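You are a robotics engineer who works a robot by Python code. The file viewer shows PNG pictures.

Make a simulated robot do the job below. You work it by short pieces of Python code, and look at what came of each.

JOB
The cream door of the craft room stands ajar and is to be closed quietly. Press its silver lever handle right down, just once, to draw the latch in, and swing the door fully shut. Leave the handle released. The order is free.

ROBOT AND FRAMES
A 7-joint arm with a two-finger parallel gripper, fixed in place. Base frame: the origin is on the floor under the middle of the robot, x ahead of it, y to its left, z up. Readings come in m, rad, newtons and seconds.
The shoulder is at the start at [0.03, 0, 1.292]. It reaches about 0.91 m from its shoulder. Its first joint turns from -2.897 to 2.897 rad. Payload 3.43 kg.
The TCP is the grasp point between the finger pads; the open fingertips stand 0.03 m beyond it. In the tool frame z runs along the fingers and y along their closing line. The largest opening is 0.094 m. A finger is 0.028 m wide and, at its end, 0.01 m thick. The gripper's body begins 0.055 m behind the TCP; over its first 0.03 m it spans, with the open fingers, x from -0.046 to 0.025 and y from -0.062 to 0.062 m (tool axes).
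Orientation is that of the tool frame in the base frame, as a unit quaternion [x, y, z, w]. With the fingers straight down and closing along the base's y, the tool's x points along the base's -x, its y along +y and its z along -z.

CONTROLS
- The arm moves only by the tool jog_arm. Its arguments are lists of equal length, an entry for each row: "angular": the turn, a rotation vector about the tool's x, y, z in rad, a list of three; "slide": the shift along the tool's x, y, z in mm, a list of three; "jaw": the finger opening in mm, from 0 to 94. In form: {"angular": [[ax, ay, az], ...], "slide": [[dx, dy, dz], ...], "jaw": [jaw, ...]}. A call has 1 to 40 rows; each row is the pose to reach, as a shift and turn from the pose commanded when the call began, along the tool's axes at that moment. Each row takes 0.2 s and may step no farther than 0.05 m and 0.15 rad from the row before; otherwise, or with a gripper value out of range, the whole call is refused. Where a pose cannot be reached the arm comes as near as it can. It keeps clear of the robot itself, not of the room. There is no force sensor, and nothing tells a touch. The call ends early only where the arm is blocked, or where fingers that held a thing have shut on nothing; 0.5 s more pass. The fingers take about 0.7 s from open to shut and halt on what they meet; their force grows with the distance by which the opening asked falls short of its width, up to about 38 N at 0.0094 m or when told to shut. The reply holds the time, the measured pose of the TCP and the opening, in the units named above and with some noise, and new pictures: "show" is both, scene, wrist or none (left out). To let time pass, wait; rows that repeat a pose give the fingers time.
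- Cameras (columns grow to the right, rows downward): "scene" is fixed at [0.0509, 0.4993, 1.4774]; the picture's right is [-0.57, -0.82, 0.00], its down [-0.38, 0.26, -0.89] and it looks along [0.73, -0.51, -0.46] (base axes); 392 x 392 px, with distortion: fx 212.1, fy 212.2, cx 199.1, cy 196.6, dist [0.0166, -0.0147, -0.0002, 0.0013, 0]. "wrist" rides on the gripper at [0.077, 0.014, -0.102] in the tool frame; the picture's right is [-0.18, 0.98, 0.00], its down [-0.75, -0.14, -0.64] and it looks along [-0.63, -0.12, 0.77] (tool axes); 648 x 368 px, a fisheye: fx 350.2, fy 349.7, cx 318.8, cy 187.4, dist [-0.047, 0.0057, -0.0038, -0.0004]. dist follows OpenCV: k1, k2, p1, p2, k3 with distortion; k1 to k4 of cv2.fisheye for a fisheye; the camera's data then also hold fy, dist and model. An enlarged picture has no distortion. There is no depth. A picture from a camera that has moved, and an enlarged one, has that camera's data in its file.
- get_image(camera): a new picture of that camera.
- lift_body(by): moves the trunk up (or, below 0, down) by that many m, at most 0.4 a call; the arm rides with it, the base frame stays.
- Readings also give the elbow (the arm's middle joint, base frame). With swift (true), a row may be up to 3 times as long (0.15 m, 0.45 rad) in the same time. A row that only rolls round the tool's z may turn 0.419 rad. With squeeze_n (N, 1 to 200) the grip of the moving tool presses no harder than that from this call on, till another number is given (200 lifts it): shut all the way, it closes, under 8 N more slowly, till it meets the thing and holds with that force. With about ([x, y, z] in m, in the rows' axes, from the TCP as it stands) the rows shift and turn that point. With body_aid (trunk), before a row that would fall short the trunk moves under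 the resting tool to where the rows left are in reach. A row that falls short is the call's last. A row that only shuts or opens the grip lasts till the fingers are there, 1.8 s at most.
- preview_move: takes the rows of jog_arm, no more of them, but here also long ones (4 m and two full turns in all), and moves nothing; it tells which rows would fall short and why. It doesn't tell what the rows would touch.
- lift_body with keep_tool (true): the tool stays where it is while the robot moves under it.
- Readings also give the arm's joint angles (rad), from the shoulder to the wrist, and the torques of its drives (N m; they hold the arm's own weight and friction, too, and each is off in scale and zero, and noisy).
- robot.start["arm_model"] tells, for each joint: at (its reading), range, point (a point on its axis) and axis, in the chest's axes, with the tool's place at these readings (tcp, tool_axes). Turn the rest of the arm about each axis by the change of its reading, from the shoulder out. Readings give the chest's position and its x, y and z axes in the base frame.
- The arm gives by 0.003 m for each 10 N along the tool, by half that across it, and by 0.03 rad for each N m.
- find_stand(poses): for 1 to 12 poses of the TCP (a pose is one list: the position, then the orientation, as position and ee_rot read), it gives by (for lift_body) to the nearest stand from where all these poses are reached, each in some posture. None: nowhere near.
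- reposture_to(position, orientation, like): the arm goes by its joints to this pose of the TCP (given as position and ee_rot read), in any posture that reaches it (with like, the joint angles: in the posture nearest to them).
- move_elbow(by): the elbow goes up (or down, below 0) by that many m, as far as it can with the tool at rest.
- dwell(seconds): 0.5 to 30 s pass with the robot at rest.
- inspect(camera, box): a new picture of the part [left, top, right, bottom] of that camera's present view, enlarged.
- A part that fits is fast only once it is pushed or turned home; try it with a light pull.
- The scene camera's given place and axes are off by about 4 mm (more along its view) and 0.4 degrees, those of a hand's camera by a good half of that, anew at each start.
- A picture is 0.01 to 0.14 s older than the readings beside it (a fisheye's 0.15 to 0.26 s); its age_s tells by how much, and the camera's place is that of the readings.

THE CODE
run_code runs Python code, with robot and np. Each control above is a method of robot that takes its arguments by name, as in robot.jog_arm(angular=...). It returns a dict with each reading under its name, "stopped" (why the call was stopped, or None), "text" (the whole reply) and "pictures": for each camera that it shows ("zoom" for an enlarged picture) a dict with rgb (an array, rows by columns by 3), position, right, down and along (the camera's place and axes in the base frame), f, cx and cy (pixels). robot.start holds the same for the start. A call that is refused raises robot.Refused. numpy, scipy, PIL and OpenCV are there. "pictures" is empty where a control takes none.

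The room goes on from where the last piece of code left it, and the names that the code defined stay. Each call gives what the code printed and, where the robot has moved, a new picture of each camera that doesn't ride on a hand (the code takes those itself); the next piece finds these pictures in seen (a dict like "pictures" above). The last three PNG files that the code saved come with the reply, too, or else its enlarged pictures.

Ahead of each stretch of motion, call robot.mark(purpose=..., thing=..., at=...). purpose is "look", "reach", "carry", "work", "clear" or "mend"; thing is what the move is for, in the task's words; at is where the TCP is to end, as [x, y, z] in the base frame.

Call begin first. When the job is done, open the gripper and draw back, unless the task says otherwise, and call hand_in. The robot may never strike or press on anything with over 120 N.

Request:
begin()

```text
The code runs in /workdir/runs/start0.
time_s: 0.0
position: [0.4992, -0.0915, 1.1765]
ee_rot: [0.0, 1.0, 0.0, 0.0]
width: 0.0941
joint angles: [0.215, 0.511, 0.026, 1.836, -0.017, 0.794, -0.178]
joint torques: [0.51, -17.58, 0.15, -5.92, 0.13, 0.16, 0.1]
elbow: [0.2333, -0.0461, 1.5902]
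trunk travel left (down, up): [-0.301, 0.289]
chest position: [0.0006, -0.0008, 1.2912]
chest axes: [[1.0, -0.0002, -0.0002], [0.0002, 1.0, 0.0], [0.0002, 0.0, 1.0]]
at 0 s; pictures: scene
```

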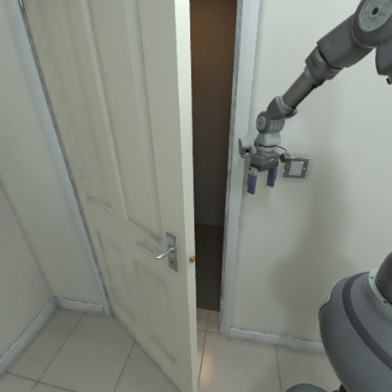

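```python
import json, cv2
from PIL import Image
s=robot.start
for k,v in s.items():
    if k not in('pictures',): print(k, v)
for c,p in s['pictures'].items():
    print(c,{k:v for k,v in p.items() if k!='rgb'})
r=robot.inspect(camera='scene',box=[125,215,205,295])
z=r['pictures']['zoom']; print({k:v for k,v in z.items() if k!='rgb'}, z['rgb'].shape)
Z1=z
Image.fromarray(z['rgb']).save('z1.png')
r=robot.get_image(camera='wrist')
W0=r['pictures']['wrist']; print({k:v for k,v in W0.items() if k!='rgb'})
Image.fromarray(W0['rgb']).save('w0.png')
r=robot.inspect(camera='scene',box=[0,0,392,392])
Z0=r['pictures']['zoom'];print({k:v for k,v in Z0.items() if k!='rgb'}, Z0['rgb'].shape)
Image.fromarray(Z0['rgb']).save('z0.png')
```

```text
stopped None
text time_s: 0.0
position: [0.4992, -0.0915, 1.1765]
ee_rot: [0.0, 1.0, 0.0, 0.0]
width: 0.0941
joint angles: [0.215, 0.511, 0.026, 1.836, -0.017, 0.794, -0.178]
joint torques: [0.51, -17.58, 0.15, -5.92, 0.13, 0.16, 0.1]
elbow: [0.2333, -0.0461, 1.5902]
trunk travel left (down, up): [-0.301, 0.289]
chest position: [0.0006, -0.0008, 1.2912]
chest axes: [[1.0, -0.0002, -0.0002], [0.0002, 1.0, 0.0], [0.0002, 0.0, 1.0]]
time_s 0.0
position [0.4992, -0.0915, 1.1765]
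ee_rot [0.0, 1.0, 0.0, 0.0]
width 0.0941
joint angles [0.215, 0.511, 0.026, 1.836, -0.017, 0.794, -0.178]
joint torques [0.51, -17.58, 0.15, -5.92, 0.13, 0.16, 0.1]
elbow [0.2333, -0.0461, 1.5902]
trunk travel left (down, up) [-0.301, 0.289]
chest position [0.0006, -0.0008, 1.2912]
chest axes [[1.0, -0.0002, -0.0002], [0.0002, 1.0, 0.0], [0.0002, 0.0, 1.0]]
arm_model {'at': [0.21415, 0.51156, 0.02705, 1.83626, -0.01798, 0.79395, -0.17785], 'range': [[-2.86234, 2.86234], [-1.46608, 2.05949], [-2.56563, 2.56563], [0.03491, 2.56563], [-2.86234, 2.86234], [-2.00713, 2.00713], [-3.00197, 3.00197]], 'point': [[0.0297, 0.0, -0.1654], [0.0297, 0.0001, 0.0002], [0.0819, -0.0113, 0.0955], [0.2359, -0.0438, 0.2994], [0.3371, -0.0626, 0.2508], [0.4976, -0.0914, 0.0907], [0.4976, -0.0914, 0.0207]], 'axis': [[0.0002, 0.0, -1.0], [0.2125, 0.9772, 0.0], [0.4781, -0.104, 0.8721], [0.1894, 0.9818, 0.0132], [0.7022, -0.126, -0.7008], [0.177, 0.9842, 0.0004], [0.0004, 0.0004, -1.0]], 'slides': [False, False, False, False, False, False, False], 'tcp': [0.4977, -0.0913, -0.1143], 'tool_axes': [[-1.0, 0.0002, -0.0004], [0.0002, 1.0, 0.0004], [0.0004, 0.0004, -1.0]]}
scene {'position': array([0.0509, 0.4993, 1.4774]), 'right': array([-0.5705, -0.8213,  0.    ]), 'down': array([-0.3804,  0.2642, -0.8863]), 'along': array([ 0.7279, -0.5056, -0.4632]), 'f': 212.1, 'cx': 199.1, 'cy': 196.6, 'fy': 212.2, 'dist': array([ 0.0166, -0.0147, -0.0002,  0.0013,  0.    ]), 'model': 'radial', 'age_s': 0.094}
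wrist {'position': array([ 0.4207, -0.0761,  1.2776]), 'right': array([ 1.835e-01,  9.830e-01, -5.000e-04]), 'down': array([ 0.7532, -0.1403,  0.6427]), 'along': array([ 0.6318, -0.1183, -0.7662]), 'f': 350.2, 'cx': 318.8, 'cy': 187.4, 'fy': 349.7, 'dist': array([-0.047 ,  0.0057, -0.0038, -0.0004]), 'model': 'fisheye', 'age_s': 0.235}
{'position': array([0.0509, 0.4993, 1.4774]), 'right': array([-0.5705, -0.8213,  0.    ]), 'down': array([-0.3804,  0.2642, -0.8863]), 'along': array([ 0.7279, -0.5056, -0.4632]), 'f': 1040.0, 'cx': 363.1, 'cy': -89.8, 'age_s': 0.094} (392, 392, 3)
{'position': array([ 0.4207, -0.0761,  1.2776]), 'right': array([ 1.835e-01,  9.830e-01, -5.000e-04]), 'down': array([ 0.7532, -0.1403,  0.6427]), 'along': array([ 0.6318, -0.1183, -0.7662]), 'f': 350.2, 'cx': 318.8, 'cy': 187.4, 'fy': 349.7, 'dist': array([-0.047 ,  0.0057, -0.0038, -0.0004]), 'model': 'fisheye', 'age_s': 0.235}
{'position': array([0.0509, 0.4993, 1.4774]), 'right': array([-0.5705, -0.8213,  0.    ]), 'down': array([-0.3804,  0.2642, -0.8863]), 'along': array([ 0.7279, -0.5056, -0.4632]), 'f': 207.8, 'cx': 200.0, 'cy': 196.4, 'age_s': 0.094} (392, 392, 3)
at 0 s; pictures: z1.png, w0.png, z0.png
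```

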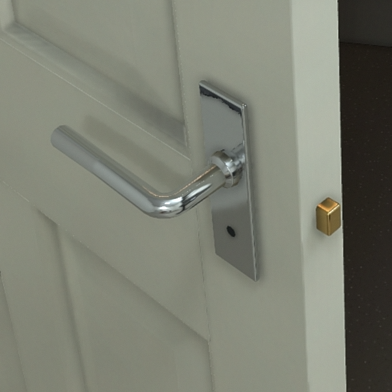

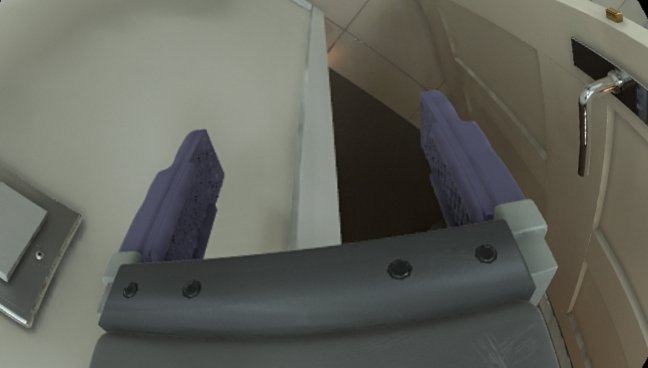

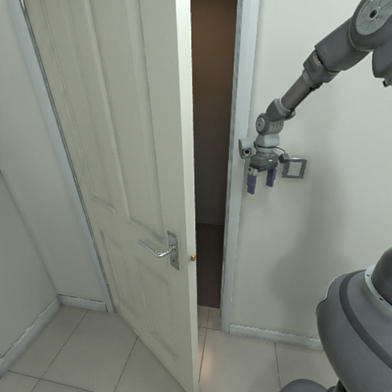

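```python
def zoom(cam,box,name,scale=2):
    r=robot.inspect(camera=cam,box=box); z=r['pictures']['zoom']
    im=Image.fromarray(z['rgb']); im=im.resize((im.width*scale,im.height*scale),Image.BICUBIC); im.save(name)
    z=dict(z); z['scale']=scale
    print(name,{k:v for k,v in z.items() if k!='rgb'},z['rgb'].shape)
    return z
Za=zoom('scene',[70,270,150,350],'za.png')
Zb=zoom('scene',[160,292,260,392],'zb.png')
Zc=zoom('wrist',[540,0,648,190],'zc.png')
```

```text
za.png {'position': array([0.0509, 0.4993, 1.4774]), 'right': array([-0.5705, -0.8213,  0.    ]), 'down': array([-0.3804,  0.2642, -0.8863]), 'along': array([ 0.7279, -0.5056, -0.4632]), 'f': 1037.8, 'cx': 631.9, 'cy': -357.9, 'age_s': 0.094, 'scale': 2} (392, 392, 3)
zb.png {'position': array([0.0509, 0.4993, 1.4774]), 'right': array([-0.5705, -0.8213,  0.    ]), 'down': array([-0.3804,  0.2642, -0.8863]), 'along': array([ 0.7279, -0.5056, -0.4632]), 'f': 832.5, 'cx': 154.0, 'cy': -373.1, 'age_s': 0.094, 'scale': 2} (392, 392, 3)
zc.png {'position': array([ 0.4207, -0.0761,  1.2776]), 'right': array([ 1.835e-01,  9.830e-01, -5.000e-04]), 'down': array([ 0.7532, -0.1403,  0.6427]), 'along': array([ 0.6318, -0.1183, -0.7662]), 'f': 300.5, 'cx': 3.5, 'cy': 644.2, 'age_s': 0.235, 'scale': 2} (648, 648, 3)
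at 0 s; pictures: za.png, zb.png, zc.png
```

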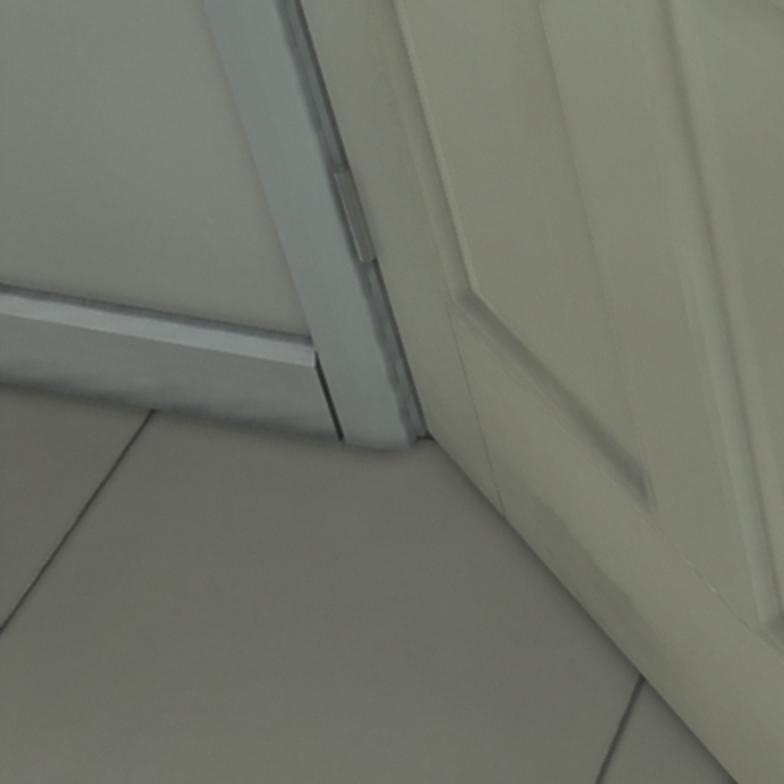

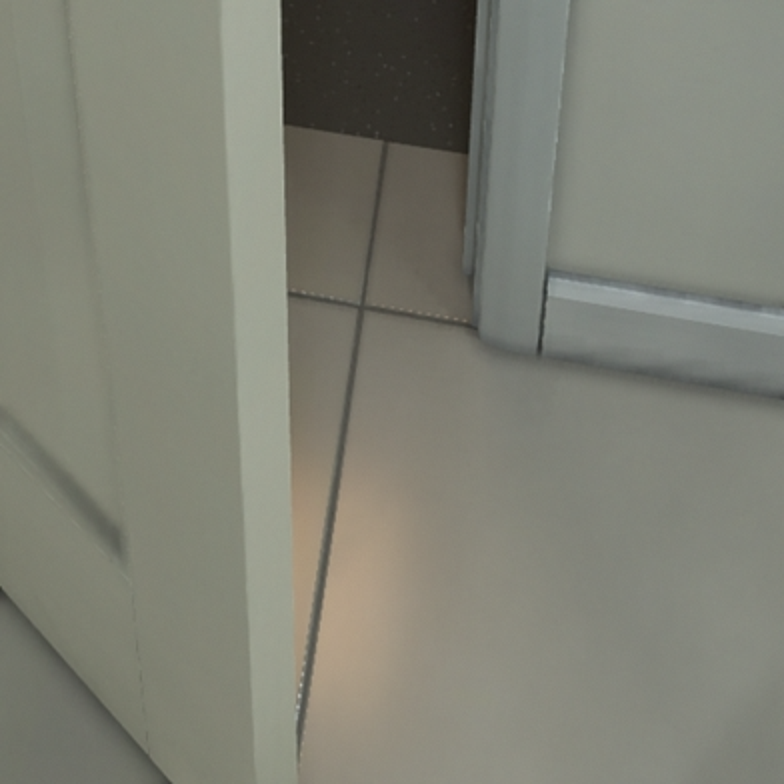

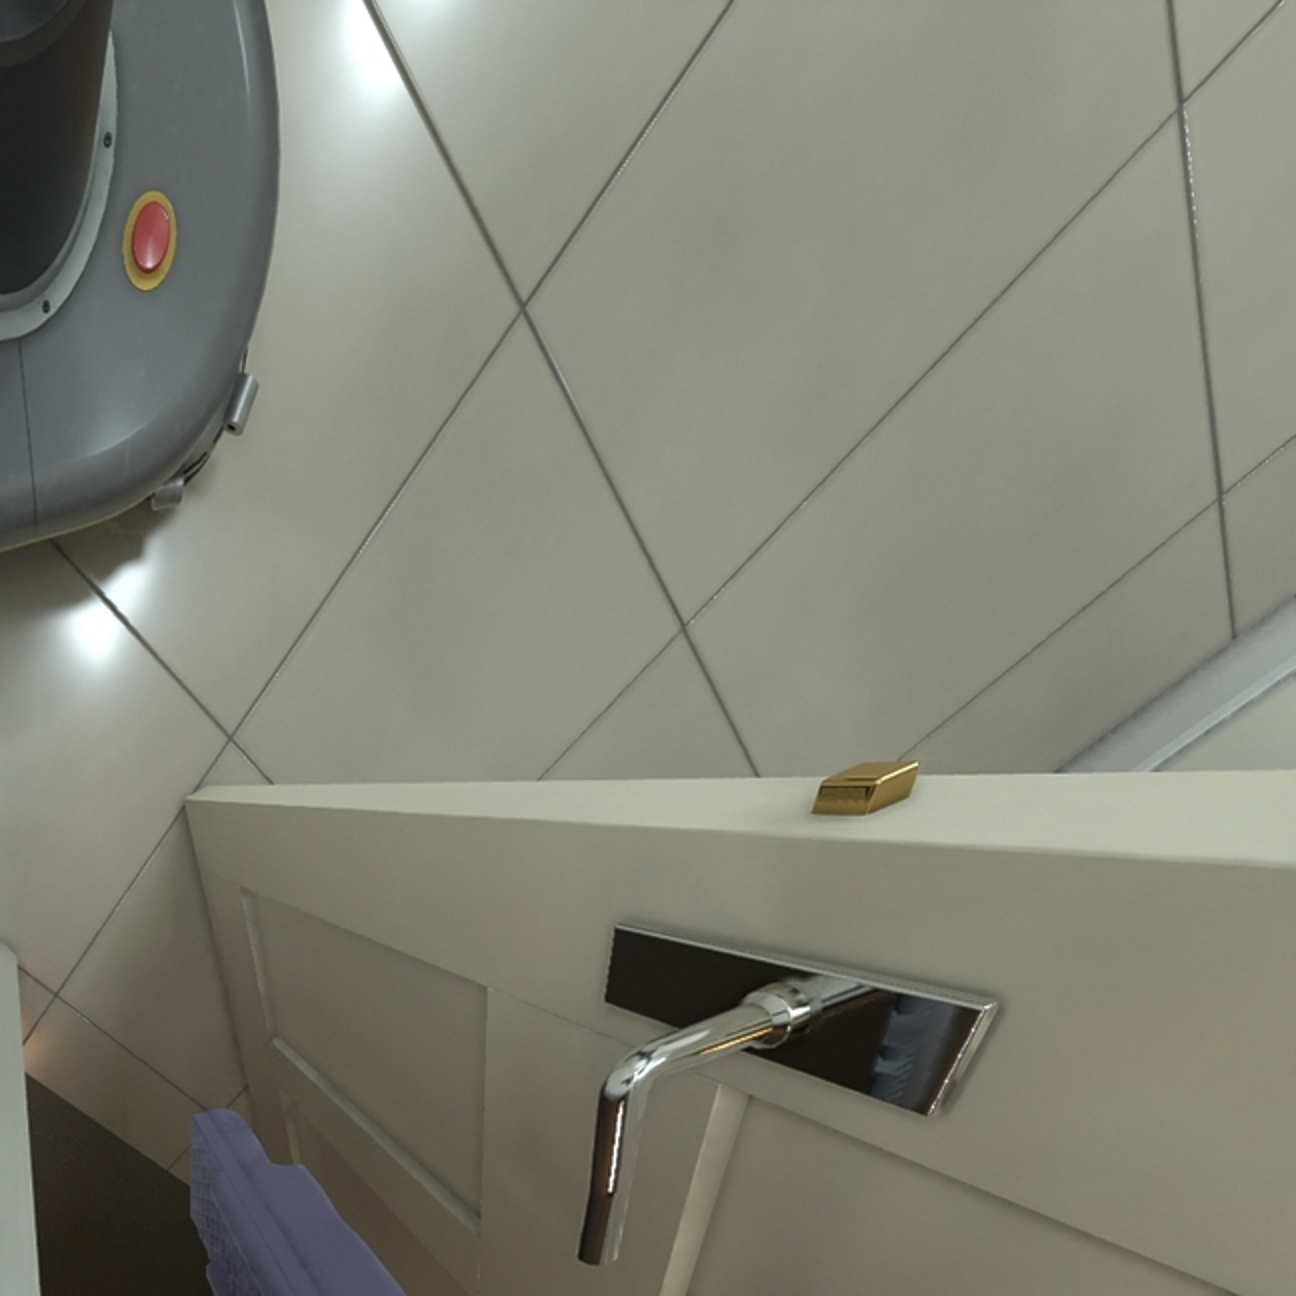

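```python
np.set_printoptions(precision=4,suppress=True,linewidth=150)
def ray(P,u,v):
    s=P.get('scale',1)
    if s!=1: u=(u+0.5)/s-0.5; v=(v+0.5)/s-0.5
    m=P.get('model')
    K=np.array([[P['f'],0,P['cx']],[0,P.get('fy',P['f']),P['cy']],[0,0,1.]])
    pt=np.array([[[u,v]]],float)
    if m=='fisheye': x,y=cv2.fisheye.undistortPoints(pt,K,np.array(P['dist'],float))[0,0]
    elif m=='radial': x,y=cv2.undistortPoints(pt,K,np.array(P['dist'],float))[0,0]
    else: x,y=(u-P['cx'])/P['f'],(v-P['cy'])/P['f']
    d=x*P['right']+y*P['down']+P['along']
    return np.array(P['position']),d/np.linalg.norm(d)
def proj(P,X):
    X=np.atleast_2d(X)-P['position']
    c=np.stack([X@P['right'],X@P['down'],X@P['along']],1)
    m=P.get('model')
    K=np.array([[P['f'],0,P['cx']],[0,P.get('fy',P['f']),P['cy']],[0,0,1.]])
    if m=='fisheye': uv=cv2.fisheye.projectPoints(c[None],np.zeros(3),np.zeros(3),K,np.array(P['dist'],float))[0].reshape(-1,2)
    elif m=='radial': uv=cv2.projectPoints(c,np.zeros(3),np.zeros(3),K,np.array(P['dist'],float))[0].reshape(-1,2)
    else: uv=c[:,:2]/c[:,2:]*P['f']+[P['cx'],P['cy']]
    s=P.get('scale',1)
    return (uv+0.5)*s-0.5
def onz(P,u,v,z=0):
    o,d=ray(P,u,v); return o+d*(z-o[2])/d[2]
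def onplane(P,u,v,p0,n):
    o,d=ray(P,u,v); return o+d*((p0-o)@n)/(d@n)
def tri(*rs):
    A=np.zeros((3,3));b=np.zeros(3)
    for o,d in rs:
        M=np.eye(3)-np.outer(d,d);A+=M;b+=M@o
    X=np.linalg.solve(A,b)
    return X,[float(np.linalg.norm(np.cross(X-o,d))) for o,d in rs]
print('latch',tri(ray(Z1,329,216),ray(Zc,866,786)))
print('door bottom hinge end',onz(Za,428,432,0.008), 'mid',onz(Za,742,783,0.008),onz(Zb,0,588,0.008),onz(Zb,175,783,0.008))
print('door bottom wrist',onz(Zc,186,799,0.008),onz(Zc,203,787,0.008),onz(Zc,246,1085,0.008))
print('wall left skirting',onz(Za,0,381),onz(Za,338,440),'arch',onz(Za,345,444),onz(Za,408,449),onz(Za,420,437))
print('wall right skirting',onz(Zb,783,398),onz(Zb,545,355),'arch',onz(Zb,538,355),onz(Zb,485,346),onz(Zb,477,328),onz(Zb,465,275))
print('threshold',onz(Zb,285,125),onz(Zb,467,153))
print('tile',onz(Zb,290,292),onz(Zb,474,326),onz(Zb,386,142),onz(Zb,299,740))
print('tile',onz(Za,155,410),onz(Za,0,632))
print('tile w',onz(Zc,524,308),onz(Zc,231,738),onz(Zc,685,627),onz(Zc,1183,103),onz(Zc,57,994))
```

```text
latch (array([0.4777, 0.2304, 0.9919]), [0.0008404912244023509, 0.0008404912244023272])
door bottom hinge end [1.2033 0.4551 0.008 ] mid [0.846  0.3551 0.008 ] [0.7134 0.3217 0.008 ] [0.5392 0.2724 0.008 ]
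door bottom wrist [0.4919 0.2073 0.008 ] [0.4816 0.2343 0.008 ] [0.9999 0.3358 0.008 ]
wall left skirting [1.4381 0.7122 0.    ] [1.2414 0.5116 0.    ] arch [1.2352 0.5081 0.    ] [1.2045 0.4707 0.    ] [1.209  0.4609 0.    ]
wall right skirting [ 0.4699 -0.27   -0.    ] [ 0.6077 -0.131   0.    ] arch [ 0.6111 -0.1262  0.    ] [ 0.6422 -0.0941  0.    ] [ 0.6575 -0.098   0.    ] [ 0.6983 -0.1184  0.    ]
threshold [ 0.9071 -0.068   0.    ] [ 0.7856 -0.1929  0.    ]
tile [0.7741 0.0166 0.    ] [ 0.6603 -0.097   0.    ] [ 0.838  -0.1369  0.    ] [0.5124 0.1869 0.    ]
tile [1.3449 0.6192 0.    ] [1.2295 0.7357 0.    ]
tile w [0.1112 0.5963 0.    ] [0.4298 0.2782 0.    ] [ 0.4286  0.9154 -0.    ] [0.1097 1.2303 0.    ] [ 0.7483 -0.0389  0.    ]
at 0 s; pictures: none, as the robot has not moved
```

```python
Zd=zoom('scene',[133,220,199,286],'zd.png',3)
Ze=zoom('scene',[0,0,130,130],'ze.png',2)
Zf=zoom('scene',[205,130,315,240],'zf.png',3)
```

```text
zd.png {'position': array([0.0509, 0.4993, 1.4774]), 'right': array([-0.5705, -0.8213,  0.    ]), 'down': array([-0.3804,  0.2642, -0.8863]), 'along': array([ 0.7279, -0.5056, -0.4632]), 'f': 1260.4, 'cx': 392.4, 'cy': -138.4, 'age_s': 0.094, 'scale': 3} (392, 392, 3)
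ze.png {'position': array([0.0509, 0.4993, 1.4774]), 'right': array([-0.5705, -0.8213,  0.    ]), 'down': array([-0.3804,  0.2642, -0.8863]), 'along': array([ 0.7279, -0.5056, -0.4632]), 'f': 616.5, 'cx': 592.4, 'cy': 583.9, 'age_s': 0.094, 'scale': 2} (392, 392, 3)
zf.png {'position': array([0.0509, 0.4993, 1.4774]), 'right': array([-0.5705, -0.8213,  0.    ]), 'down': array([-0.3804,  0.2642, -0.8863]), 'along': array([ 0.7279, -0.5056, -0.4632]), 'f': 757.0, 'cx': -20.3, 'cy': 237.1, 'age_s': 0.094, 'scale': 3} (392, 392, 3)
at 0 s; pictures: zd.png, ze.png, zf.png
```

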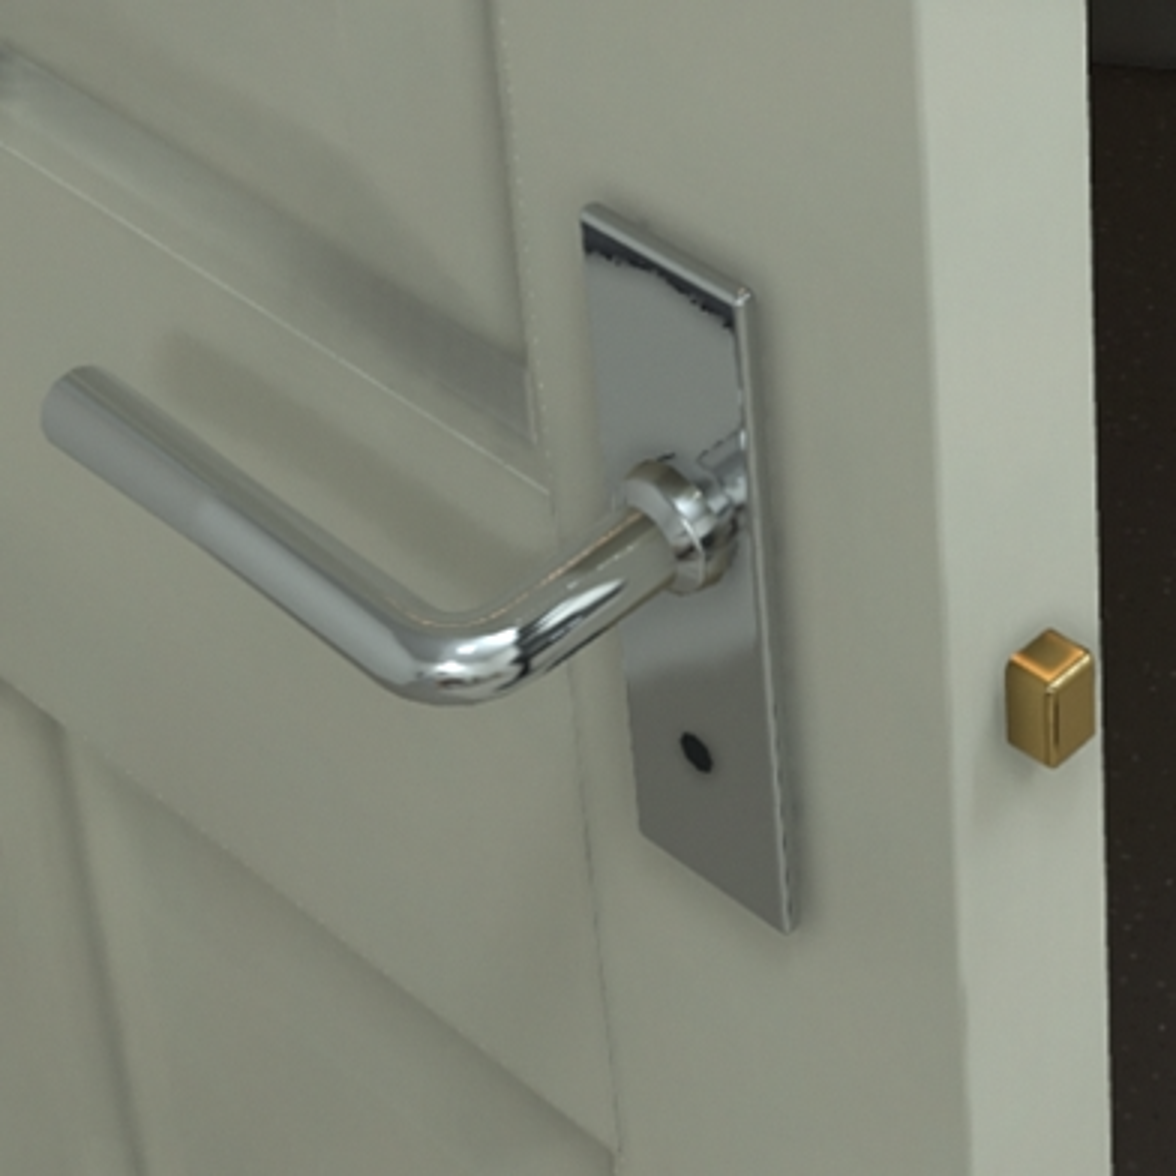

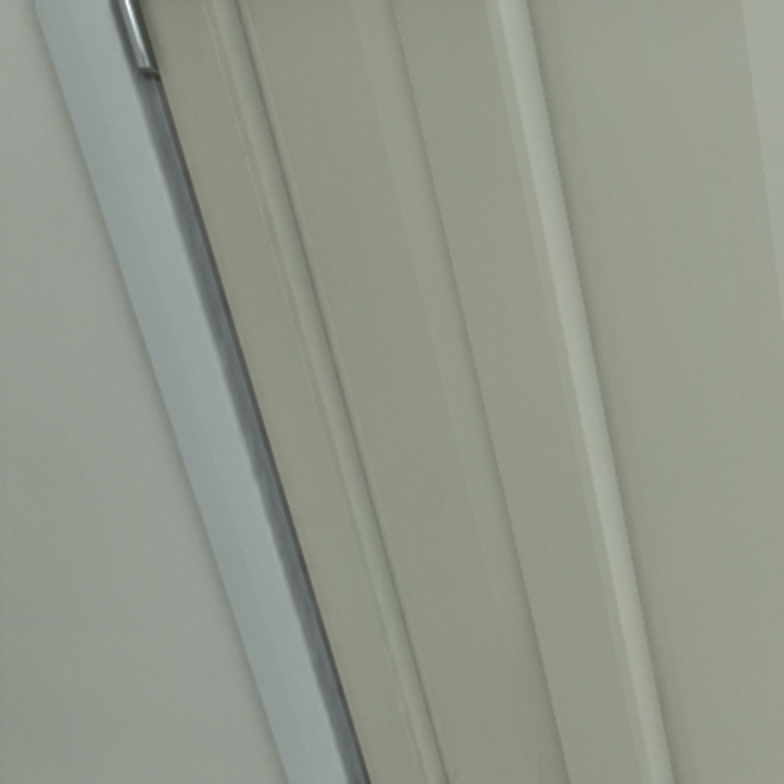

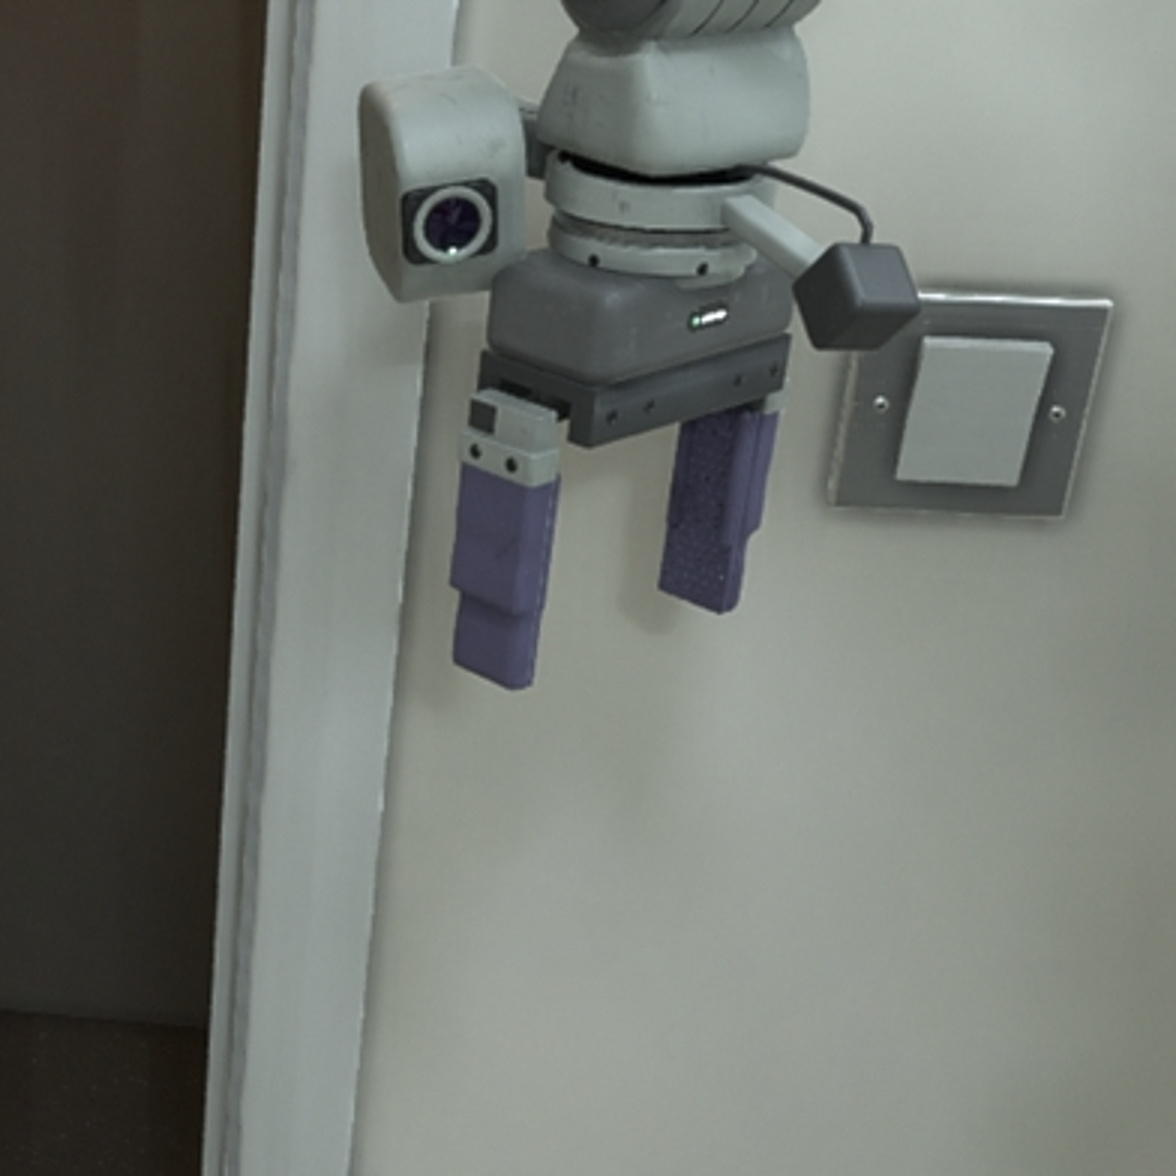

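```python
from scipy.spatial.transform import Rotation as Rot
from scipy.optimize import least_squares
def corr(P,e):
    Q=dict(P); R=Rot.from_rotvec(e[3:6]).as_matrix()
    Q['position']=P['position']+e[:3]
    for k in('right','down','along'): Q[k]=R@P[k]
    return Q
ez=np.array([0,0,1.])
def lineres(P,uv,p,d):
    o,r=ray(P,*uv); n=np.cross(p-o,d); n/=np.linalg.norm(n); return r@n
def ptres(P,uv,X):
    o,r=ray(P,*uv); d=(X-o)/np.linalg.norm(X-o); e=d-r
    return list(e)
names=['ex','ey','a','T','W','zb','zl','wall','tx','ty','tile','lp','bs','pw','ph','pt','so','L','rad']
x0=dict(ex=.48,ey=.25,a=.268,T=.04,W=.75,zb=.008,zl=.99,wall=.785,tx=.43,ty=.278,tile=.45,lp=.011,bs=.06,pw=.024,ph=.075,pt=.005,so=.06,L=.12,rad=.009)
def model(x):
    m=dict(zip(names,x[12:])); return m
def res(x,verbose=False):
    es,ew=x[:6],x[6:12]; m=model(x)
    a_,b_,c_,d_,e_,f_=[corr(Za,es),corr(Zb,es),corr(Zc,ew),corr(Zd,es),corr(Ze,es),corr(Zf,es)]
    E=np.array([m['ex'],m['ey'],0]); u=np.array([np.cos(m['a']),np.sin(m['a']),0]); n=np.cross(ez,u)
    w=np.array([np.cos(m['wall']),np.sin(m['wall']),0]); wn=np.cross(ez,w); T0=np.array([m['tx'],m['ty'],0]); t=m['tile']
    R=[]
    R+=[lineres(d_,p,E,ez) for p in[(918,5),(970,1170)]]+[lineres(b_,p,E,ez) for p in[(221,5),(254,780)]]
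    R+=[lineres(d_,p,E-n*m['T'],ez) for p in[(1087,5),(1113,1170)]]+[lineres(b_,p,E-n*m['T'],ez) for p in[(281,5),(297,730)]]
    R+=[lineres(c_,p,E,ez) for p in[(540,779),(1100,771)]]+[lineres(c_,p,E-n*m['T'],ez) for p in[(600,825),(1290,868)]]
    R+=ptres(c_,(186,799),E-n*m['T']+ez*m['zb'])+ptres(c_,(203,787),E+ez*m['zb'])
    R+=[lineres(c_,(246,1085),E-n*m['T']+ez*m['zb'],u)]
    R+=[lineres(a_,(742,783),E+ez*m['zb'],u),lineres(b_,(0,588),E+ez*m['zb'],u),lineres(b_,(175,783),E+ez*m['zb'],u)]
    R+=ptres(a_,(428,432),E+u*m['W']+ez*m['zb'])
    R+=[lineres(e_,p,E+u*m['W'],ez) for p in[(163,85),(370,780)]]+[lineres(a_,(303,3),E+u*m['W'],ez)]
    # tiles
    R+=ptres(c_,(231,738),T0)+ptres(c_,(524,308),T0+wn*t)+ptres(c_,(685,627),T0+wn*t+w*t)+ptres(c_,(1183,103),T0+2*wn*t+w*t)+ptres(c_,(57,994),T0-wn*t)
    R+=ptres(b_,(363,306),T0-wn*t)+[lineres(b_,(386,142),T0,wn),lineres(b_,(301,720),T0,wn),lineres(b_,(292,293),T0-wn*t,w),lineres(b_,(472,325),T0-wn*t,w)]
    R+=[lineres(a_,(642,680),T0+w*t,wn),lineres(a_,(598,782),T0+w*t,wn),lineres(a_,(154,412),T0+2*w*t,wn),lineres(a_,(1,630),T0+2*w*t,wn)]
    # latch centre
    Lc=E-n*m['T']/2-u*m['lp']/2+ez*m['zl']
    R+=ptres(d_,(1051,698),Lc)+ptres(c_,(865,788),Lc)
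    # plates
    C=E+u*m['bs']+ez*m['zl']
    for uv,su,sz in[((580,212),1,1),((742,303),-1,1),((786,935),-1,-1),((638,832),1,-1)]:
        R+=ptres(d_,uv,C+n*m['pt']+su*u*m['pw']+sz*ez*m['ph'])
    for uv,su,sz in[((928,1116),1,1),((990,1006),-1,1),((614,925),-1,-1),((605,1001),1,-1)]:
        R+=ptres(c_,uv,C-n*(m['pt']+m['T'])+su*u*m['pw']+sz*ez*m['ph'])
    # lever
    R+=ptres(d_,(76,405),C+n*m['so']+u*m['L'])+ptres(c_,(596,1259),C-n*(m['so']+m['T'])+u*m['L'])
    R+=[lineres(d_,(385,628),C+n*m['so'],u),lineres(c_,(615,1120),C-n*(m['so']+m['T']),u),lineres(d_,(590,596),C,n),lineres(c_,(700,1042),C,n)]
    # finger tips
    tcp=np.array(robot.start['position'])
    R+=[0.5*v for v in ptres(f_,(690,601),tcp+[0,-0.047,-0.03])+ptres(f_,(486,677),tcp+[0,0.057,-0.03])]
    R=np.array(R)/0.001
    if verbose: print(R.round(1))
    return np.r_[R,es[:3]/0.004,es[3:]/0.006,ew[:3]/0.0025,ew[3:]/0.005,(m['zb']-.008)/.003,(m['lp']-.011)/.002]
x=np.r_[np.zeros(12),[x0[k] for k in names]]
sol=least_squares(res,x,loss='soft_l1'); res(sol.x,True)
print(sol.x[:6],sol.x[6:12]); M=model(sol.x)
cov=np.linalg.pinv(sol.jac.T@sol.jac); sd=np.sqrt(np.diag(cov))
for i,k in enumerate(names): print(k,round(M[k],4),round(sd[12+i],4))
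ES,EW=sol.x[:6],sol.x[6:12]
```

```text
[ 0.7  0.3  1.2 -0.3 -0.   0.2  0.3  0.4 -1.1  0.1  0.5  1.7  0.2 -3.7 -0.8 -0.1  4.6  1.2  3.9  0.6 -1.  -0.  -0.2 -0.7 -0.1  0.3  0.   0.4 -0.6
  0.5  0.1 -0.6 -0.1  0.1 -0.1 -0.4 -0.3  0.5 -0.2 -0.3  0.5 -0.7  0.1  0.3  0.3  0.   0.5 -0.6  0.   0.3 -0.3 -0.1  0.1  0.2  0.   0.4 -0.2 -0.2
  0.9  0.9 -0.2 -1.1  0.4  0.1 -0.6  0.5 -0.8 -0.8 -0.4 -1.1 -1.1 -0.5  0.8  0.   0.6  1.4 -1.3 -1.1  0.4  0.7  0.7  1.2 -0.4  0.2  0.7  1.2  0.5
 -0.4 -2.1 -2.7 -1.2  0.9 12.6 20.8 -0.1 -0.1  0.   0.1  0.1  0. ]
[-0.0025 -0.0036  0.0025  0.0015 -0.0101 -0.0008] [ 0.0009  0.0012 -0.0006  0.0052  0.0038 -0.004 ]
ex 0.479 0.0022
ey 0.2488 0.0024
a 0.2639 0.0046
T 0.04 0.0008
W 0.7754 0.004
zb 0.0067 0.0032
zl 0.9985 0.0018
wall 0.7822 0.0047
tx 0.4264 0.0026
ty 0.2871 0.0029
tile 0.4516 0.001
lp 0.0111 0.0009
bs 0.0649 0.0008
pw 0.0204 0.0003
ph 0.0754 0.0005
pt 0.0004 0.0008
so 0.0426 0.001
L 0.132 0.0013
rad 0.0592 0.0
at 0 s; pictures: none, as the robot has not moved
```

```python
E=np.array([M['ex'],M['ey'],0]); u=np.array([np.cos(M['a']),np.sin(M['a']),0]); n=np.cross(ez,u)
C=E+u*M['bs']+ez*M['zl']
d_=corr(Zd,ES); c_=corr(Zc,EW)
def mirror(r):
    o,d=r; p=E-n*M['T']/2
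    return o-2*n*((o-p)@n), d-2*n*(d@n)
def loc(X): return np.array([(X-C)@u,(X-C)@n,(X-C)@ez])
for nm,p,q in[('tip',(76,405),(596,1259)),('bend',(462,658),(632,1072)),('collar',(661,534),(770,1018))]:
    X,e=tri(ray(d_,*p),mirror(ray(c_,*q))); print(nm,X,loc(X),e)
for p in [(76,405),(200,495),(385,636),(462,658),(590,596),(661,534)]: print(p,loc(onz(d_,*p,M['zl'])))
for p in [(596,1259),(605,1200),(615,1120),(632,1072),(700,1042),(770,1018)]: print(p,loc(onz(c_,*p,M['zl']))+[0,M['T'],0])
Zg=zoom('wrist',[570,65,640,180],'zg.png',2)
```

```text
tip [0.6445 0.3443 1.0092] [0.1198 0.049  0.0107] [0.0008803660709640353, 0.0008803660709639779]
bend [0.53   0.3158 1.015 ] [0.0018 0.0513 0.0165] [0.0009890937919044011, 0.000989093791904233]
collar [0.5315 0.2757 1.023 ] [-0.0072  0.0122  0.0244] [0.00019948827497972071, 0.00019948827497942253]
(76, 405) [0.1307 0.0421 0.    ]
(200, 495) [ 0.0902  0.0429 -0.    ]
(385, 636) [0.033 0.045 0.   ]
(462, 658) [ 0.0178  0.0398 -0.    ]
(590, 596) [0.0121 0.0142 0.    ]
(661, 534) [ 0.0144 -0.0056  0.    ]
(596, 1259) [ 0.134  -0.0407  0.    ]
(605, 1200) [ 0.0895 -0.0414  0.    ]
(615, 1120) [ 0.038  -0.0431  0.    ]
(632, 1072) [ 0.0137 -0.0394  0.    ]
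(700, 1042) [ 0.011  -0.0139  0.    ]
(770, 1018) [0.0121 0.0115 0.    ]
zg.png {'position': array([ 0.4207, -0.0761,  1.2776]), 'right': array([ 0.1835,  0.983 , -0.0005]), 'down': array([ 0.7532, -0.1403,  0.6427]), 'along': array([ 0.6318, -0.1183, -0.7662]), 'f': 984.7, 'cx': -890.6, 'cy': 630.7, 'age_s': 0.235, 'scale': 2} (648, 648, 3)
at 0 s; pictures: zg.png
```

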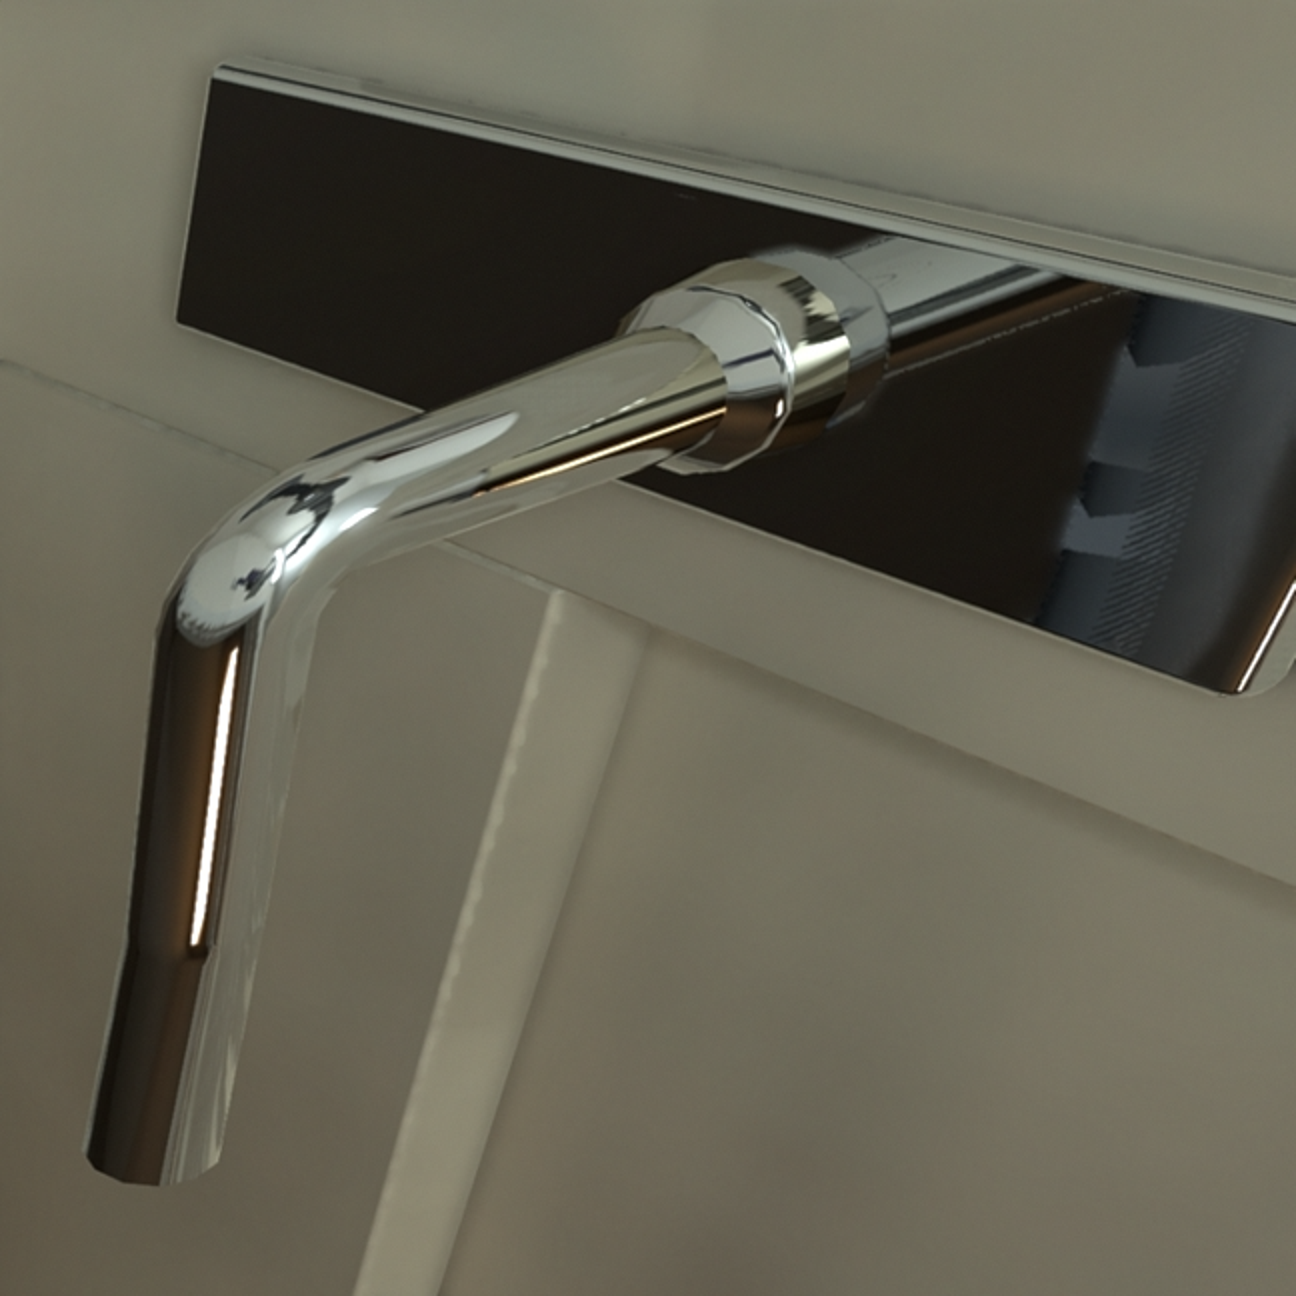

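```python
import inspect as _i
names=['ex','ey','a','T','W','zb','zl','wall','tx','ty','tile','lp','bs','pw','ph','pt','so','L','zs','zp','so2']
x0.update(zs=1.01,zp=1.0,so2=.05)
def res(x,verbose=False):
    es,ew=x[:6],x[6:12]; m=model(x)
    a_,b_,c_,d_,e_,f_=[corr(Za,es),corr(Zb,es),corr(Zc,ew),corr(Zd,es),corr(Ze,es),corr(Zf,es)]
    E=np.array([m['ex'],m['ey'],0]); u=np.array([np.cos(m['a']),np.sin(m['a']),0]); n=np.cross(ez,u)
    w=np.array([np.cos(m['wall']),np.sin(m['wall']),0]); wn=np.cross(ez,w); T0=np.array([m['tx'],m['ty'],0]); t=m['tile']
    R=[]
    R+=[lineres(d_,p,E,ez) for p in[(918,5),(970,1170)]]+[lineres(b_,p,E,ez) for p in[(221,5),(254,780)]]
    R+=[lineres(d_,p,E-n*m['T'],ez) for p in[(1087,5),(1113,1170)]]+[lineres(b_,p,E-n*m['T'],ez) for p in[(281,5),(297,730)]]
    R+=[lineres(c_,p,E,ez) for p in[(540,779),(1100,771)]]+[lineres(c_,p,E-n*m['T'],ez) for p in[(600,825),(1290,868)]]
    R+=[.5*v for v in ptres(c_,(186,799),E-n*m['T']+ez*m['zb'])+ptres(c_,(203,787),E+ez*m['zb'])]
    R+=[.5*lineres(c_,(246,1085),E-n*m['T']+ez*m['zb'],u)]
    R+=[lineres(a_,(742,783),E+ez*m['zb'],u),lineres(b_,(0,588),E+ez*m['zb'],u),lineres(b_,(175,783),E+ez*m['zb'],u)]
    R+=ptres(a_,(428,432),E+u*m['W']+ez*m['zb'])
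    R+=[lineres(e_,p,E+u*m['W'],ez) for p in[(163,85),(370,780)]]+[lineres(a_,(303,3),E+u*m['W'],ez)]
    R+=ptres(c_,(231,738),T0)+ptres(c_,(524,308),T0+wn*t)+ptres(c_,(685,627),T0+wn*t+w*t)+ptres(c_,(1183,103),T0+2*wn*t+w*t)+ptres(c_,(57,994),T0-wn*t)
    R+=ptres(b_,(363,306),T0-wn*t)+[lineres(b_,(386,142),T0,wn),lineres(b_,(301,720),T0,wn),lineres(b_,(292,293),T0-wn*t,w),lineres(b_,(472,325),T0-wn*t,w)]
    R+=[lineres(a_,(642,680),T0+w*t,wn),lineres(a_,(598,782),T0+w*t,wn),lineres(a_,(154,412),T0+2*w*t,wn),lineres(a_,(1,630),T0+2*w*t,wn)]
    Lc=E-n*m['T']/2-u*m['lp']/2+ez*m['zl']
    R+=ptres(d_,(1051,698),Lc)+ptres(c_,(865,788),Lc)
    C=E+u*m['bs']+ez*m['zp']
    for uv,su,sz in[((580,212),1,1),((742,303),-1,1),((786,935),-1,-1),((638,832),1,-1)]:
        R+=ptres(d_,uv,C+n*m['pt']+su*u*m['pw']+sz*ez*m['ph'])
    for uv,su,sz in[((928,1116),1,1),((990,1006),-1,1),((614,925),-1,-1),((605,1001),1,-1)]:
        R+=ptres(c_,uv,C-n*(m['pt']+m['T'])+su*u*m['pw']+sz*ez*m['ph'])
    C=E+u*m['bs']+ez*m['zs']
    R+=ptres(d_,(76,405),C+n*m['so2']+u*m['L'])+ptres(c_,(596,1259),C-n*(m['so2']+m['T'])+u*m['L'])
    R+=[lineres(d_,(385,632),C+n*m['so'],u),lineres(c_,(618,1120),C-n*(m['so']+m['T']),u),lineres(d_,(590,596),C,n),lineres(c_,(700,1042),C,n)]
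    tcp=np.array(robot.start['position'])
    R+=[0.5*v for v in ptres(f_,(690,601),tcp+[0,-0.047,-0.03])+ptres(f_,(486,677),tcp+[0,0.057,-0.03])]
    R=np.array(R)/0.001
    if verbose: print(R.round(1))
    return np.r_[R,es[:3]/0.004,es[3:]/0.006,ew[:3]/0.0025,ew[3:]/0.005,(m['zb']-.008)/.003,(m['lp']-.011)/.002]
x=np.r_[np.zeros(12),[x0[k] for k in names]]
sol=least_squares(res,x,loss='soft_l1'); res(sol.x,True)
print(sol.x[:6],sol.x[6:12]); M=model(sol.x)
cov=np.linalg.pinv(sol.jac.T@sol.jac); sd=np.sqrt(np.diag(cov))
for i,k in enumerate(names): print(k,round(M[k],4),round(sd[12+i],4))
ES,EW=sol.x[:6],sol.x[6:12]
E=np.array([M['ex'],M['ey'],0]); u=np.array([np.cos(M['a']),np.sin(M['a']),0]); n=np.cross(ez,u)
print('hinge end',E+u*M['W'])
a_,b_,e_=corr(Za,ES),corr(Zb,ES),corr(Ze,ES)
w=np.array([np.cos(M['wall']),np.sin(M['wall']),0]); wn=np.cross(ez,w); H=E+u*M['W']
for nm,P,p in[('skL',a_,(0,381)),('skL',a_,(338,440)),('arL',a_,(345,444)),('arL',a_,(408,449)),('jL',a_,(420,437)),('skR',b_,(783,398)),('skR',b_,(545,355)),('arR',b_,(538,355)),('arR',b_,(485,346)),('j',b_,(477,328)),('stop',b_,(465,275)),('thr',b_,(467,153))]:
    X=onz(P,*p); print(nm,X,((X-H)@w).round(4),((X-H)@wn).round(4))
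for P,p in[(a_,(342,172)),(a_,(367,260)),(e_,(148,68)),(e_,(129,2))]:
    X=onplane(P,*p,H,u); print('knuckle',X,(X-H)@n)
```

```text
[ 0.1 -0.1  0.8 -0.3 -0.9 -0.3 -0.2  0.3 -1.3 -0.5  0.1  0.7  0.  -1.6 -0.4 -0.1  2.7  0.7  1.7  0.7 -0.9  0.1 -0.  -0.5  0.   0.1 -0.1  0.5 -0.5
  0.4  0.1 -0.5 -0.1  0.1 -0.1 -0.2 -0.2  0.4  0.1  0.   0.4 -0.7  0.1  0.5  0.4  0.1  0.1 -0.4  0.1  0.1 -0.2  0.1  0.1  0.4 -0.4 -0.  -0.4  0.2
  0.2  0.2 -0.4 -0.2 -0.4  0.2  0.6 -0.1  0.  -0.1  0.  -0.6 -0.6 -0.3  0.4  0.5  1.1  0.4 -0.6 -0.6 -0.9  0.8  0.3  0.3 -0.4 -0.2  0.6  0.8  0.5
 -0.5  0.2 -0.3 -0.5 -0.3 -1.1  0.5 -0.1 -0.1  0.   0.2  0.2 -0. ]
[-0.0017 -0.0037  0.0021  0.0012 -0.01   -0.0016] [ 0.0011  0.0018 -0.0005  0.0036  0.0035 -0.0022]
ex 0.4788 0.0021
ey 0.2483 0.0024
a 0.2629 0.0043
T 0.0402 0.0008
W 0.7756 0.0038
zb 0.0073 0.0029
zl 0.9985 0.0017
wall 0.7841 0.0042
tx 0.4265 0.0027
ty 0.2854 0.0029
tile 0.4512 0.001
lp 0.0111 0.0009
bs 0.0584 0.0019
pw 0.0198 0.0003
ph 0.0734 0.0007
pt 0.007 0.002
so 0.0583 0.0018
L 0.1129 0.0016
zs 1.0211 0.003
zp 1.0069 0.003
so2 0.0569 0.0018
hinge end [1.2277 0.4498 0.    ]
skL [1.4672 0.7104 0.    ] 0.3536 0.0154
skL [1.2661 0.5078 0.    ] 0.0682 0.014
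arL [1.2598 0.5043 0.    ] 0.0612 0.016
arL [1.2284 0.4666 0.    ] 0.0124 0.0114
jL [1.233  0.4567 0.    ] 0.0086 0.0011
skR [ 0.4834 -0.2755  0.    ] -1.0392 0.0122
skR [ 0.6225 -0.1369 -0.    ] -0.8429 0.012
arR [ 0.6259 -0.1321 -0.    ] -0.837 0.013
arR [ 0.6574 -0.1     0.    ] -0.792 0.0135
j [ 0.6728 -0.104   0.    ] -0.784 -0.0003
stop [ 0.714  -0.1248  0.    ] -0.7695 -0.044
thr [ 0.802  -0.2002 -0.    ] -0.7604 -0.1596
knuckle [1.2261 0.4557 0.293 ] 0.006076491266876837
knuckle [1.2259 0.4566 0.2046] 0.007029593310645146
knuckle [1.2263 0.4549 1.7412] 0.005307605772444798
knuckle [1.2265 0.4545 1.7722] 0.004838831959737828
at 0 s; pictures: none, as the robot has not moved
```

```python
AM=robot.start['arm_model']; q_at=np.array(AM['at']); PT=np.array(AM['point']); AX=np.array(AM['axis']); AX/=np.linalg.norm(AX,axis=1)[:,None]; RG=np.array(AM['range'])
chest0=np.array(robot.start['chest position'])
def fk(q,chest=chest0):
    R=np.eye(3); t=np.zeros(3); pts=[];axs=[]
    for i in range(7):
        p=R@PT[i]+t; a=R@AX[i]; pts.append(p+chest); axs.append(a)
        Ri=Rot.from_rotvec(a*(q[i]-q_at[i])).as_matrix()
        R=Ri@R; t=Ri@(t-p)+p
    return R@np.array(AM['tcp'])+t+chest, R@np.array(AM['tool_axes']).T, np.array(pts), np.array(axs)
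def jac(q,chest=chest0):
    p,R,pts,axs=fk(q,chest)
    return np.vstack([np.cross(axs,p-pts).T,axs.T])
def ik(p,R,q,chest=chest0,it=60):
    q=np.array(q,float)
    for _ in range(it):
        pp,RR,_,_=fk(q,chest); e=np.r_[p-pp,Rot.from_matrix(R@RR.T).as_rotvec()]
        if np.linalg.norm(e)<1e-5: break
        J=jac(q,chest); dq=J.T@np.linalg.solve(J@J.T+1e-4*np.eye(6),e)
        q=np.clip(q+dq*min(1,0.2/np.abs(dq).max()),RG[:,0],RG[:,1])
    return q,np.linalg.norm(e)
Hh=np.array([1.226,0.4555,0])
C=E+u*M['bs']+ez*M['zs']
def Rv(v): return Rot.from_rotvec(v).as_matrix()
def grasp(sx,yaw,tilt,r=0.078):
    R=np.stack([sx*u,np.cross(-n,sx*u),-n],1)
    R=Rv(u*tilt)@Rv(ez*yaw)@R
    return C+n*M['so']+u*r,R
def moved(p,R,th,ph):
    A=Rv(n*th); p=C+A@(p-C); R=A@R
    B=Rv(ez*ph); return Hh+B@(p-Hh),B@R
from scipy.spatial.transform import Slerp
p0=np.array(robot.start['position']); R0=Rot.from_quat(robot.start['ee_rot']).as_matrix(); q0=np.array(robot.start['joint angles'])
from scipy.interpolate import CubicSpline
for sx in(-1,1):
  for yaw,tilt in[(0,0),(0.3,0),(0,0.35),(0.25,0.3)]:
    pg,Rg=grasp(sx,yaw,tilt)
    cs=CubicSpline([0,.3,.55,.85,1],[p0,[.31,.12,1.15],[.36,.36,1.1],pg-Rg[:,2]*.08,pg])
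    sl=Slerp([0,.85,1],Rot.from_matrix([R0,Rg,Rg])); q=q0
    for t in np.linspace(0,1,40): q,e=ik(cs(t),sl(t).as_matrix(),q)
    print(sx,yaw,tilt,'z',Rg[:,2],'\n  grasp',q,round(e,4),fk(q)[2][3])
    for th in np.linspace(0,.8,8): q,e=ik(*moved(pg,Rg,th,0),q)
    print('  press',q,round(e,4),fk(q)[2][3])
    for ph in np.linspace(0,.52,10): q,e=ik(*moved(pg,Rg,.8,ph),q)
    print('  shut ',q,round(e,4),fk(q)[2][3])
```

```text
-1 0 0 z [ 0.2599 -0.9656  0.    ] 
  grasp [-0.8648  1.8334 -0.3978  0.2039 -0.8767  2.0071  0.5073] 0.0924 [0.2636 0.2506 1.1636]
  press [-0.8589  1.8992 -0.1487  0.2039 -1.0859  2.0071 -0.1942] 0.0947 [0.2518 0.2475 1.139 ]
  shut  [-0.3533  2.0595  0.0475  0.0349 -1.1007  1.7108 -2.7697] 2.5115 [0.3148 0.106  1.0875]
-1 0.3 0 z [ 0.5336 -0.8457  0.    ] 
  grasp [-0.8578  1.9276 -0.2199  0.0417 -1.2222  1.8243  0.4126] 0.0363 [0.2513 0.2423 1.1301]
  press [-0.8572  1.9441 -0.0713  0.0417 -1.1293  1.8109 -0.276 ] 0.0363 [0.2453 0.2435 1.1239]
  shut  [-0.4407  2.0595  0.1307  0.0349 -0.9891  1.9852 -2.9983] 2.7361 [0.3032 0.1333 1.0877]
-1 0 0.35 z [ 0.2441 -0.9071 -0.3429] 
  grasp [-0.8071  1.7891  0.0937  0.0947 -1.1115  1.9272  0.5191] 0.0622 [0.268  0.2525 1.1762]
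  press [-0.7961  1.8652  0.2695  0.0947 -1.2098  2.0071 -0.1276] 0.1769 [0.2595 0.2477 1.1513]
  shut  [-0.39    2.0595  0.1374  0.0349 -1.4248  1.3349 -0.9282] 0.5792 [0.3096 0.1196 1.0878]
-1 0.25 0.3 z [ 0.4794 -0.8296 -0.2863] 
  grasp [-0.8394  1.8118 -0.1034  0.1177 -1.071   1.7354  0.5116] 0.0227 [0.2634 0.2532 1.1684]
  press [-0.8124  1.8459  0.0871  0.1177 -1.0219  1.9004 -0.143 ] 0.0624 [0.2619 0.2485 1.1567]
  shut  [-0.4198  2.0595  0.0999  0.0349 -1.0719  1.7345 -2.1824] 1.8775 [0.3064 0.1265 1.0876]
1 0 0 z [ 0.2599 -0.9656  0.    ] 
  grasp [-0.8448  1.9057 -0.2995  0.0436  2.1509 -2.0071  0.444 ] 0.1191 [0.2591 0.2402 1.138 ]
  press [-0.86    1.9769 -0.1414  0.0436  2.0312 -2.0071 -0.2697] 0.1175 [0.243  0.2382 1.1136]
  shut  [-0.3884  2.0595  0.0627  0.0349  2.0377 -1.7089 -2.8265] 2.5632 [0.3107 0.1165 1.0875]
1 0.3 0 z [ 0.5336 -0.8457  0.    ] 
  grasp [-0.7887  1.8179  0.4272  0.2867  1.2502 -1.8764  0.5334] 0.0427 [0.2622 0.2547 1.1693]
  press [-0.7634  1.8498  0.6337  0.2867  1.2733 -1.8603 -0.1528] 0.0446 [0.2618 0.2515 1.1621]
  shut  [-0.0365  1.4837  0.3402  1.2719  0.7129 -1.2627  0.2721] 0.0 [0.3954 0.0251 1.288 ]
1 0 0.35 z [ 0.2441 -0.9071 -0.3429] 
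  grasp [-0.9041  1.9762 -2.5656  0.3643  1.4518  1.9248  2.9348] 0.505 [0.2609 0.2593 1.1768]
  press [-0.9063  2.043  -2.5416  0.3643  1.4549  2.0064  2.724 ] 0.1988 [0.2556 0.2526 1.1535]
  shut  [-0.7092  2.0595 -1.6797  0.7335  0.5083  0.9496  2.4956] 0.0004 [0.3    0.1816 1.1242]
1 0.25 0.3 z [ 0.4794 -0.8296 -0.2863] 
  grasp [-0.87    1.7944 -0.4417  0.171   2.4213 -1.6984  0.5173] 0.0262 [0.2666 0.2545 1.1777]
  press [-0.8372  1.8256 -0.2446  0.171   2.4729 -1.8647 -0.138 ] 0.0694 [0.2668 0.248  1.1645]
  shut  [-0.0475  2.0595 -0.2744  0.0349  2.257  -1.9908 -1.76  ] 1.7419 [0.335  0.0035 1.0887]
at 0 s; pictures: none, as the robot has not moved
```

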